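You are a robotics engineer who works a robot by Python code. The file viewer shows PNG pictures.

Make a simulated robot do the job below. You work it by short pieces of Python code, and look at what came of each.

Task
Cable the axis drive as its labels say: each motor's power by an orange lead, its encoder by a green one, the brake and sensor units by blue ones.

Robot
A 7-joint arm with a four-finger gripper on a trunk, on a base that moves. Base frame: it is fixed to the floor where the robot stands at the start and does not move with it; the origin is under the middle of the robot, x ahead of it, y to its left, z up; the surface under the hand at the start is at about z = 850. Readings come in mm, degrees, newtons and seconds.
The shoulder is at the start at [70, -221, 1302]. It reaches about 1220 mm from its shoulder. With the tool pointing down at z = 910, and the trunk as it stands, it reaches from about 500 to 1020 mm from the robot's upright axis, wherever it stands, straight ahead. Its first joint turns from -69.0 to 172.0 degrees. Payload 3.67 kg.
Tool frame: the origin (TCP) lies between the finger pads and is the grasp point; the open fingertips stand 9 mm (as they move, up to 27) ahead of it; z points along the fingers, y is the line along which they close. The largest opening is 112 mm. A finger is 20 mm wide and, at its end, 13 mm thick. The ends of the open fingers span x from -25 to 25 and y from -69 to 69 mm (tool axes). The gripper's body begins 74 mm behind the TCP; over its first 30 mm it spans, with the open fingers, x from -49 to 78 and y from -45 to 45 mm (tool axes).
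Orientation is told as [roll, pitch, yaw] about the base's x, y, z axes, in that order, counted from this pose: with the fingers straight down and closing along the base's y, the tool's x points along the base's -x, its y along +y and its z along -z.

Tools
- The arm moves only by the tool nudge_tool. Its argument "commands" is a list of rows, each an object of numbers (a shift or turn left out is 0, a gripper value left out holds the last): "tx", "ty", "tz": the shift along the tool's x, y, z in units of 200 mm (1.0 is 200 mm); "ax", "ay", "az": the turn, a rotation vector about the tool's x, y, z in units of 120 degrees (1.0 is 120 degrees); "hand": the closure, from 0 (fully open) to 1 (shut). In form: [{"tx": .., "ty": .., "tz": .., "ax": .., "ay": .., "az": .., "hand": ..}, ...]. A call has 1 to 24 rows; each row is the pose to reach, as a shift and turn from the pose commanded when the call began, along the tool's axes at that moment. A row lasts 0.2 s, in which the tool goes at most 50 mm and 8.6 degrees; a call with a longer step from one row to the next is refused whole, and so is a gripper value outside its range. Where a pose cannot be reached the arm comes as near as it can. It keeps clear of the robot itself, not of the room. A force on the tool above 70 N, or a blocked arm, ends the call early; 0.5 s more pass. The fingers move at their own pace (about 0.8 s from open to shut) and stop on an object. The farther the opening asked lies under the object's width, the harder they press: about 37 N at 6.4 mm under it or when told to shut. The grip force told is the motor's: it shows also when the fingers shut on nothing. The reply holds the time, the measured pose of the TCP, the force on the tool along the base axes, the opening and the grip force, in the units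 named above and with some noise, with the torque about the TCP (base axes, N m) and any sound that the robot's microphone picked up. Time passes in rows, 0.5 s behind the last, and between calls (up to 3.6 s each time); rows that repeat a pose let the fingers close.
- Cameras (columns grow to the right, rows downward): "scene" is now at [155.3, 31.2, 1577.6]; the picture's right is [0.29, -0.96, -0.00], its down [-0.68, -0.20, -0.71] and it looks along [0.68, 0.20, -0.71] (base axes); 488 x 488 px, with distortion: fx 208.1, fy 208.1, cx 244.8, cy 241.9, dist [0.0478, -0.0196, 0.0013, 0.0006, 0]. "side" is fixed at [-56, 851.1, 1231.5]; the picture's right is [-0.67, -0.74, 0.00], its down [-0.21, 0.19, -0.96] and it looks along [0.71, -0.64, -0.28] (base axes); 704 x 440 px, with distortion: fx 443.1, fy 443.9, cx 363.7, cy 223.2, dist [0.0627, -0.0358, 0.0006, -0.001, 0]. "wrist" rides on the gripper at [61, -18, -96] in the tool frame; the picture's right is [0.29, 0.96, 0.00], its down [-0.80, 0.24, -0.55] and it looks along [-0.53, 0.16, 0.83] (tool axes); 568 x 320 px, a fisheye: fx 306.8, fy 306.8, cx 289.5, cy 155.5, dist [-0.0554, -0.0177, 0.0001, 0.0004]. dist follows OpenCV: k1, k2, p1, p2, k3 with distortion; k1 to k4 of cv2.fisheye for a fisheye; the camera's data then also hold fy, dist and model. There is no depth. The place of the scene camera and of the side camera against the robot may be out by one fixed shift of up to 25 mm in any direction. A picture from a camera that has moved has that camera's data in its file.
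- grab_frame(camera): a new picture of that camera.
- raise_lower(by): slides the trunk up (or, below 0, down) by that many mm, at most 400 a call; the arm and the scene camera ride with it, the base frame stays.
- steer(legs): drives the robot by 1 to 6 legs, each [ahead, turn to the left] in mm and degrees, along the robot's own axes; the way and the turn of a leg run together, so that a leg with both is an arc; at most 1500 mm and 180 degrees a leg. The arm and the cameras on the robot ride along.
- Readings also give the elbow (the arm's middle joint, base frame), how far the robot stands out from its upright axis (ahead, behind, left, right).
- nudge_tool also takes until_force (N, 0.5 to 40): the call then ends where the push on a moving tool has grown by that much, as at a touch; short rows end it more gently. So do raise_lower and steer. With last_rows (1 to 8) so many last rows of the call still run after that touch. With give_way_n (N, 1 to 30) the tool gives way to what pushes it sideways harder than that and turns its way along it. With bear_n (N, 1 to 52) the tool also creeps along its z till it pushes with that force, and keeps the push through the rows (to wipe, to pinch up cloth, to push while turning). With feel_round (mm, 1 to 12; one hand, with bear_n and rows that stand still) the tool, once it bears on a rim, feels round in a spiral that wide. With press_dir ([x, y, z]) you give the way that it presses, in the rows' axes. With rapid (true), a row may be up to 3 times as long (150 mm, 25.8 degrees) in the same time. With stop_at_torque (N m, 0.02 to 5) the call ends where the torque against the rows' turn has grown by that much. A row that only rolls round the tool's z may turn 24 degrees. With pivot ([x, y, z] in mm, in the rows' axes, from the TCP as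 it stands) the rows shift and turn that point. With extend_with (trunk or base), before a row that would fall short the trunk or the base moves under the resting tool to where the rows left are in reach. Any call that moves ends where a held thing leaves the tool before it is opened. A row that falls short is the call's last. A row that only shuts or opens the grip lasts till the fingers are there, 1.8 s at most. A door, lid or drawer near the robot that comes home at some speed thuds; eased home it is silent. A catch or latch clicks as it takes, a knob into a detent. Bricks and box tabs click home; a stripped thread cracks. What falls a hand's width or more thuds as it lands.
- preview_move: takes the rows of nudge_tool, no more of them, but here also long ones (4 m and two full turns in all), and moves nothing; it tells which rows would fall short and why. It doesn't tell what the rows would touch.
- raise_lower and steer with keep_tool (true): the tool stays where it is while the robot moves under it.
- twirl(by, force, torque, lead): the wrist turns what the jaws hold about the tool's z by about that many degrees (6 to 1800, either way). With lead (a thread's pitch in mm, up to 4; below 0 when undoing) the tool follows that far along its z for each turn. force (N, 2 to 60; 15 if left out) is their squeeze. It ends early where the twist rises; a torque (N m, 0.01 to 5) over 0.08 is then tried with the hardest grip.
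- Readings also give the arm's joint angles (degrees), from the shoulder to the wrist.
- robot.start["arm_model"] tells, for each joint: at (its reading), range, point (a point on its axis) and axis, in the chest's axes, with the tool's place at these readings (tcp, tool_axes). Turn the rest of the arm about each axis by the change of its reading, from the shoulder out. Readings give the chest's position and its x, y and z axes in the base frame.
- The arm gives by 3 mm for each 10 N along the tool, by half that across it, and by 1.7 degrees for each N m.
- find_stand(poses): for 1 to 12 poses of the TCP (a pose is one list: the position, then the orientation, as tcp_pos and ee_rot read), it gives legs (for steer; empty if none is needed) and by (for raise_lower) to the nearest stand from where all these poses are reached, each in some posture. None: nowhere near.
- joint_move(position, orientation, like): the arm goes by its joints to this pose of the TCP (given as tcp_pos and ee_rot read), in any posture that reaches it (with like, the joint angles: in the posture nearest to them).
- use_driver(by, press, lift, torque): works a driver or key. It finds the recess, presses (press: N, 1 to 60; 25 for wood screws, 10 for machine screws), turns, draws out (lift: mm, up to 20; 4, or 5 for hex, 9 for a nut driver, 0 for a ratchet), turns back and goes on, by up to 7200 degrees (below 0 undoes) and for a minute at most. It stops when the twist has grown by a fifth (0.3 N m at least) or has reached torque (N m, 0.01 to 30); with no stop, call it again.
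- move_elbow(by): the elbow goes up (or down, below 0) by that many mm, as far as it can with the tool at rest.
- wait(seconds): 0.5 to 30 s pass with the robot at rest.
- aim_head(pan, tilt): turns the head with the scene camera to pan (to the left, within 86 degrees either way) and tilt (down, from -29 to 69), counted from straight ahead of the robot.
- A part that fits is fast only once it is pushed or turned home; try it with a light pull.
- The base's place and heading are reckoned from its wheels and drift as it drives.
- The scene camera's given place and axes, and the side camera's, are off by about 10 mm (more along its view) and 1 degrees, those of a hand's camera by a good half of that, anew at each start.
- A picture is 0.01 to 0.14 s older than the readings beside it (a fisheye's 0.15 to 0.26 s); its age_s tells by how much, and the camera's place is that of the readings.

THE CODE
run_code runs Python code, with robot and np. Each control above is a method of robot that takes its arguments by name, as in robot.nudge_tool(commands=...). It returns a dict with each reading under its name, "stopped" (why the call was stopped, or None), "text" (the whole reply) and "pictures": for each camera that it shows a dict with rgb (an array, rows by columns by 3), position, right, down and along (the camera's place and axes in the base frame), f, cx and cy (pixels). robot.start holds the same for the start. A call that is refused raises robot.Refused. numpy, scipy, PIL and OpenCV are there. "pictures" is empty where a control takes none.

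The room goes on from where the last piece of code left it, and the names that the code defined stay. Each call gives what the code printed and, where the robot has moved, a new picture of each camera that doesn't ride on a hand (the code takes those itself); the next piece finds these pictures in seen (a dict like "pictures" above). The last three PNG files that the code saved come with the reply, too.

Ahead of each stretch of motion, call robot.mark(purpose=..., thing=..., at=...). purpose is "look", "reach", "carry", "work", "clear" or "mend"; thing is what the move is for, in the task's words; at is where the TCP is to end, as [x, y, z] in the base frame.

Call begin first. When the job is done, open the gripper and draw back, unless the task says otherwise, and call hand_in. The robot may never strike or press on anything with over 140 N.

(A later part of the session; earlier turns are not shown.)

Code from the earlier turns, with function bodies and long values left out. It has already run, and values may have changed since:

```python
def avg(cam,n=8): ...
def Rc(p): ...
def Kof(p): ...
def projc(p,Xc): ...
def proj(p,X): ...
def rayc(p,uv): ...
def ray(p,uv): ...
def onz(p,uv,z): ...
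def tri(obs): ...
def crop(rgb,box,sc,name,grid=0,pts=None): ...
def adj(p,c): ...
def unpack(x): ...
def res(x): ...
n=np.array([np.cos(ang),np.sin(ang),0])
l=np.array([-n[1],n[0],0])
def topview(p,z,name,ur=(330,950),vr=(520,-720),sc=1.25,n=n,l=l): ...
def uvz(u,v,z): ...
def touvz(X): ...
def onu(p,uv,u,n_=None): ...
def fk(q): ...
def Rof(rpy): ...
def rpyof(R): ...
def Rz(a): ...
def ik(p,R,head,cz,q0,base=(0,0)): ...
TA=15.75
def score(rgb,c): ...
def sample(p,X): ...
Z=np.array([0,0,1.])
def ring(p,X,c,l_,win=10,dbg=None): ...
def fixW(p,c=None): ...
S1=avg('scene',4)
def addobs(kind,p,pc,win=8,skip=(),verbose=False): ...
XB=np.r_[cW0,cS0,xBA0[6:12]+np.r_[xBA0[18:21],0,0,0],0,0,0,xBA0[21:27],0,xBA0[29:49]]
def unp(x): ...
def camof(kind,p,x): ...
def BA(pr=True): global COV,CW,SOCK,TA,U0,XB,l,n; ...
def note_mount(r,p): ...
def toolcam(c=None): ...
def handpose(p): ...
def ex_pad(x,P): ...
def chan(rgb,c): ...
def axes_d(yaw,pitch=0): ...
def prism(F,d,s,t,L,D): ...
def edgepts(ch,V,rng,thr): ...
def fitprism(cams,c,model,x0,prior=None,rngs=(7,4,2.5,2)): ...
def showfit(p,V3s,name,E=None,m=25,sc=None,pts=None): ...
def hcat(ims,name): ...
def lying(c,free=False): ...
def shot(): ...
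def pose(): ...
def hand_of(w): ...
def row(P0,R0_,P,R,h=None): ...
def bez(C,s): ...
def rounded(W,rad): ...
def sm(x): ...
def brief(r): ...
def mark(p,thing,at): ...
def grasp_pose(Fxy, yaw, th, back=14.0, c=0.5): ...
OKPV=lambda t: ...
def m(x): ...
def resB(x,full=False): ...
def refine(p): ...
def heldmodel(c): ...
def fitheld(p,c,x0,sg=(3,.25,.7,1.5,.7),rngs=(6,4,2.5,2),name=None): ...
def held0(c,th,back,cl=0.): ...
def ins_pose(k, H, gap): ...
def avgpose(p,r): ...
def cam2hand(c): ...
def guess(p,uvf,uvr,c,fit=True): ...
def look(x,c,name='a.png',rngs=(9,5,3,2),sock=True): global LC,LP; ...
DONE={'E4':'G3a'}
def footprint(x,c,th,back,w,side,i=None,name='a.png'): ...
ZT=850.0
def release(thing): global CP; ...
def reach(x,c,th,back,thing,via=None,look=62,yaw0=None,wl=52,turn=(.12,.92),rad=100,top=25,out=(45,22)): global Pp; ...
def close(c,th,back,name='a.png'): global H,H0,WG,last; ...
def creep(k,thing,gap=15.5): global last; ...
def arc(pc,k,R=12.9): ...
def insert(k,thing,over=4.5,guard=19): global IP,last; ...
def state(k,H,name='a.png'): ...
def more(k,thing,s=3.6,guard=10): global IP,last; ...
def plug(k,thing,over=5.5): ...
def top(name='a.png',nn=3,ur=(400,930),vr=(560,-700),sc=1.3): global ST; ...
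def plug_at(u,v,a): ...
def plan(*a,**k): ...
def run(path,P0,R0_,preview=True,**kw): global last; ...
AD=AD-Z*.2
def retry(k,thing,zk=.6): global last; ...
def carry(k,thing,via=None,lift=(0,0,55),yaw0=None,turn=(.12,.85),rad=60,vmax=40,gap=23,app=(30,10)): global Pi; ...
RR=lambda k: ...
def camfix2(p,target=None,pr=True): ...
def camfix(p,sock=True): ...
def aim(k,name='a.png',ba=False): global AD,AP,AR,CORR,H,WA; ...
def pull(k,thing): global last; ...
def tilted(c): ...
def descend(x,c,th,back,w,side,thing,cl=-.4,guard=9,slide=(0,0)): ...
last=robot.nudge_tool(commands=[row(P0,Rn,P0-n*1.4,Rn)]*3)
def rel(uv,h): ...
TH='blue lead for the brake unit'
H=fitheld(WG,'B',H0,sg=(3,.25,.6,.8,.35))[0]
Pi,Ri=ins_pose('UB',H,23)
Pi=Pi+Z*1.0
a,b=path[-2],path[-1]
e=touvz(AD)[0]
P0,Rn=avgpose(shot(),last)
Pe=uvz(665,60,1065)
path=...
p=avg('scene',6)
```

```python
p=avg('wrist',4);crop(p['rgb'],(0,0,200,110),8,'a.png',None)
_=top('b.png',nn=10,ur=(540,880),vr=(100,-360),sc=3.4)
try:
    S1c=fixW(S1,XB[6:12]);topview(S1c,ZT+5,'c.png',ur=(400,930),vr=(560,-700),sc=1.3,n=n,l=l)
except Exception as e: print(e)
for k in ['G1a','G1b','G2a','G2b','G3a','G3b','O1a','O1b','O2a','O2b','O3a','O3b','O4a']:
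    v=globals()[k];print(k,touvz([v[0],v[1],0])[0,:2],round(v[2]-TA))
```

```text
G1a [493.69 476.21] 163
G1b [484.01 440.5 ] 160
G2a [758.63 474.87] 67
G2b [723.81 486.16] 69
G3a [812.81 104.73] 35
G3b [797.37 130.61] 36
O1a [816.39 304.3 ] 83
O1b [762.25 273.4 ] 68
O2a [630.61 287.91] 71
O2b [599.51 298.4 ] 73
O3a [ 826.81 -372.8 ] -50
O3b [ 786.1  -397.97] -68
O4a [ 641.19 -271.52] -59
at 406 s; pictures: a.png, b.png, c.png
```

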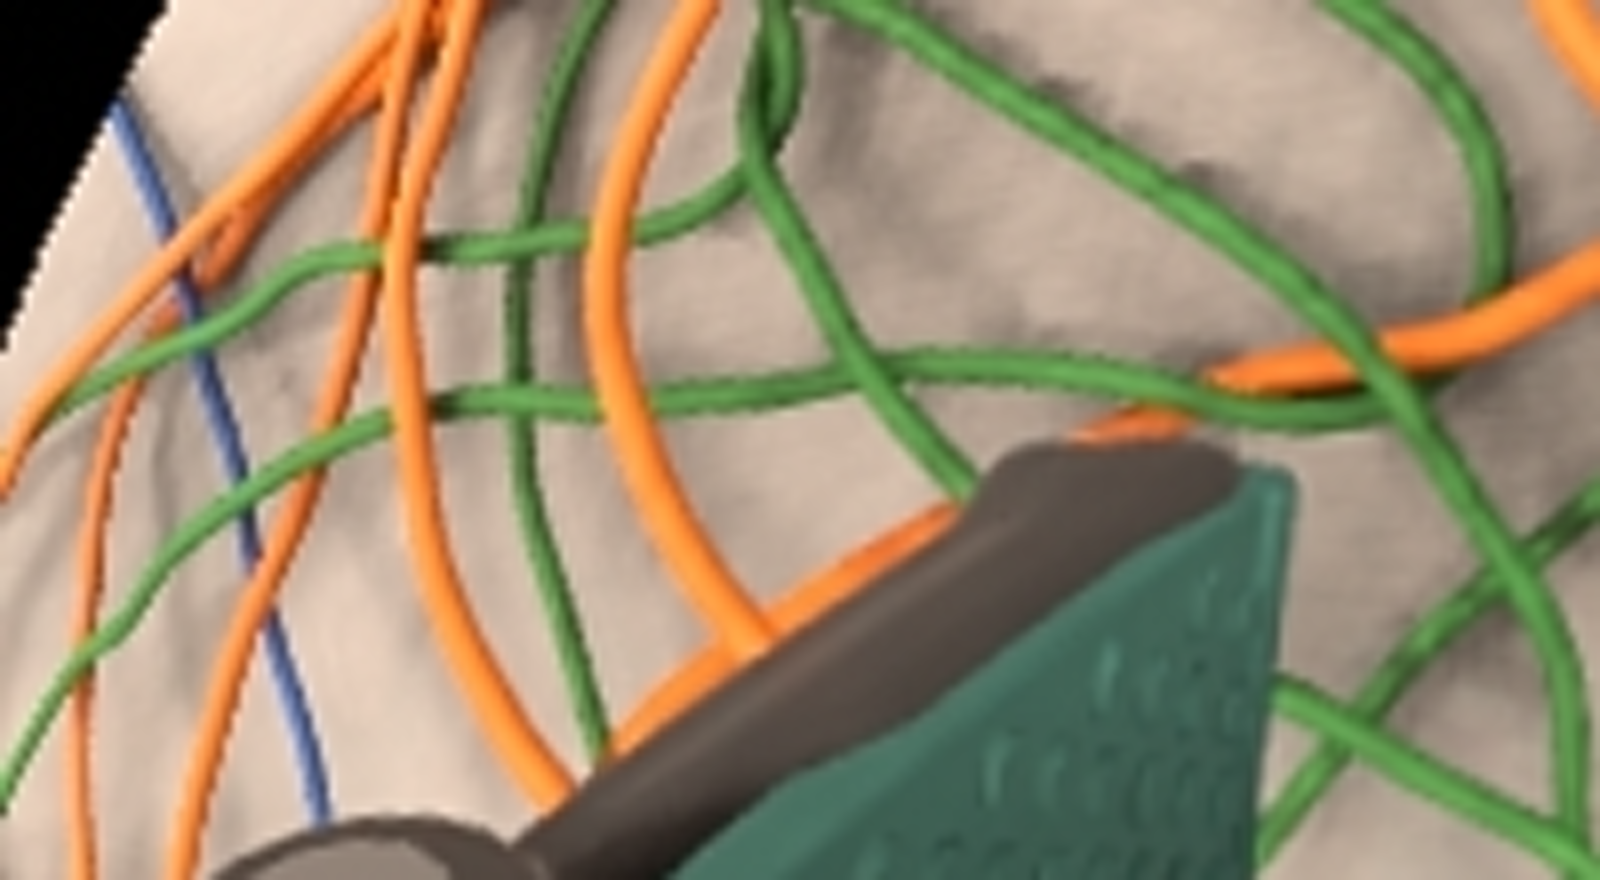

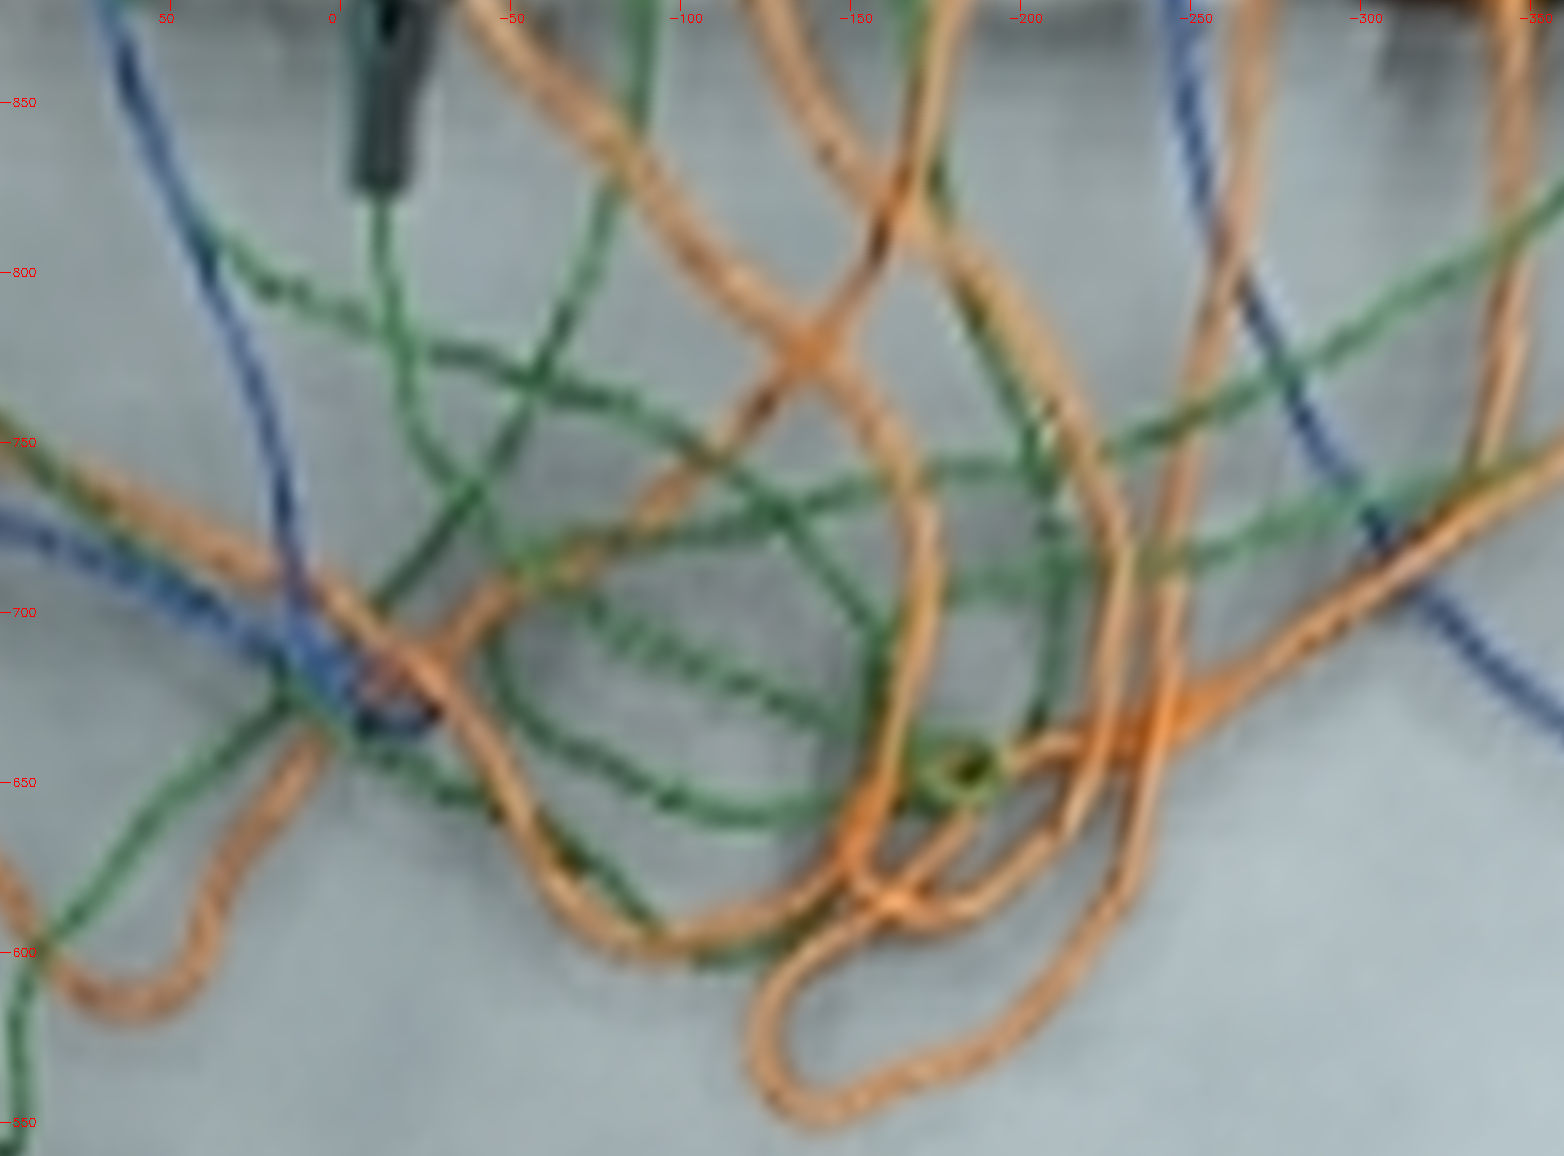

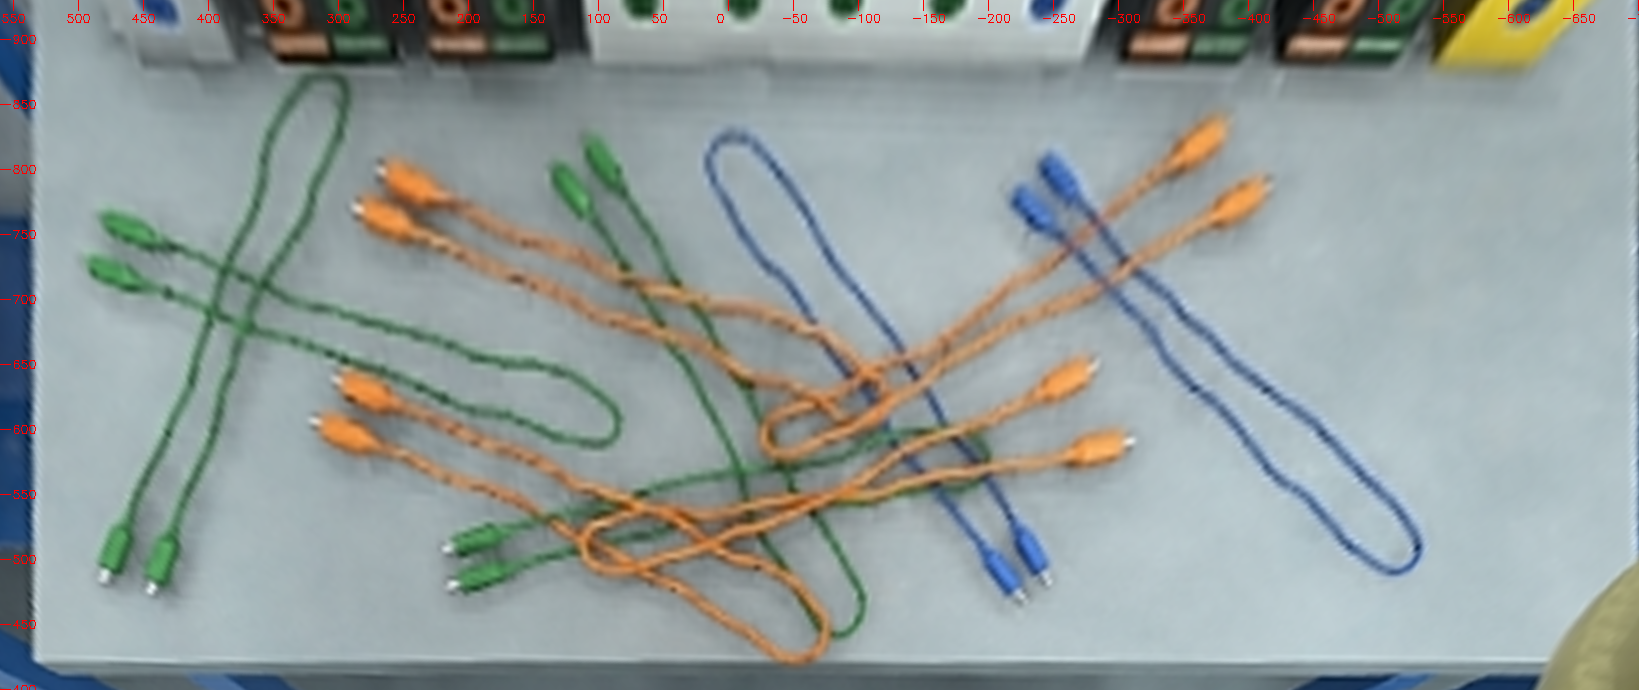

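Request:
hand_in()

```text
Handed in.
```

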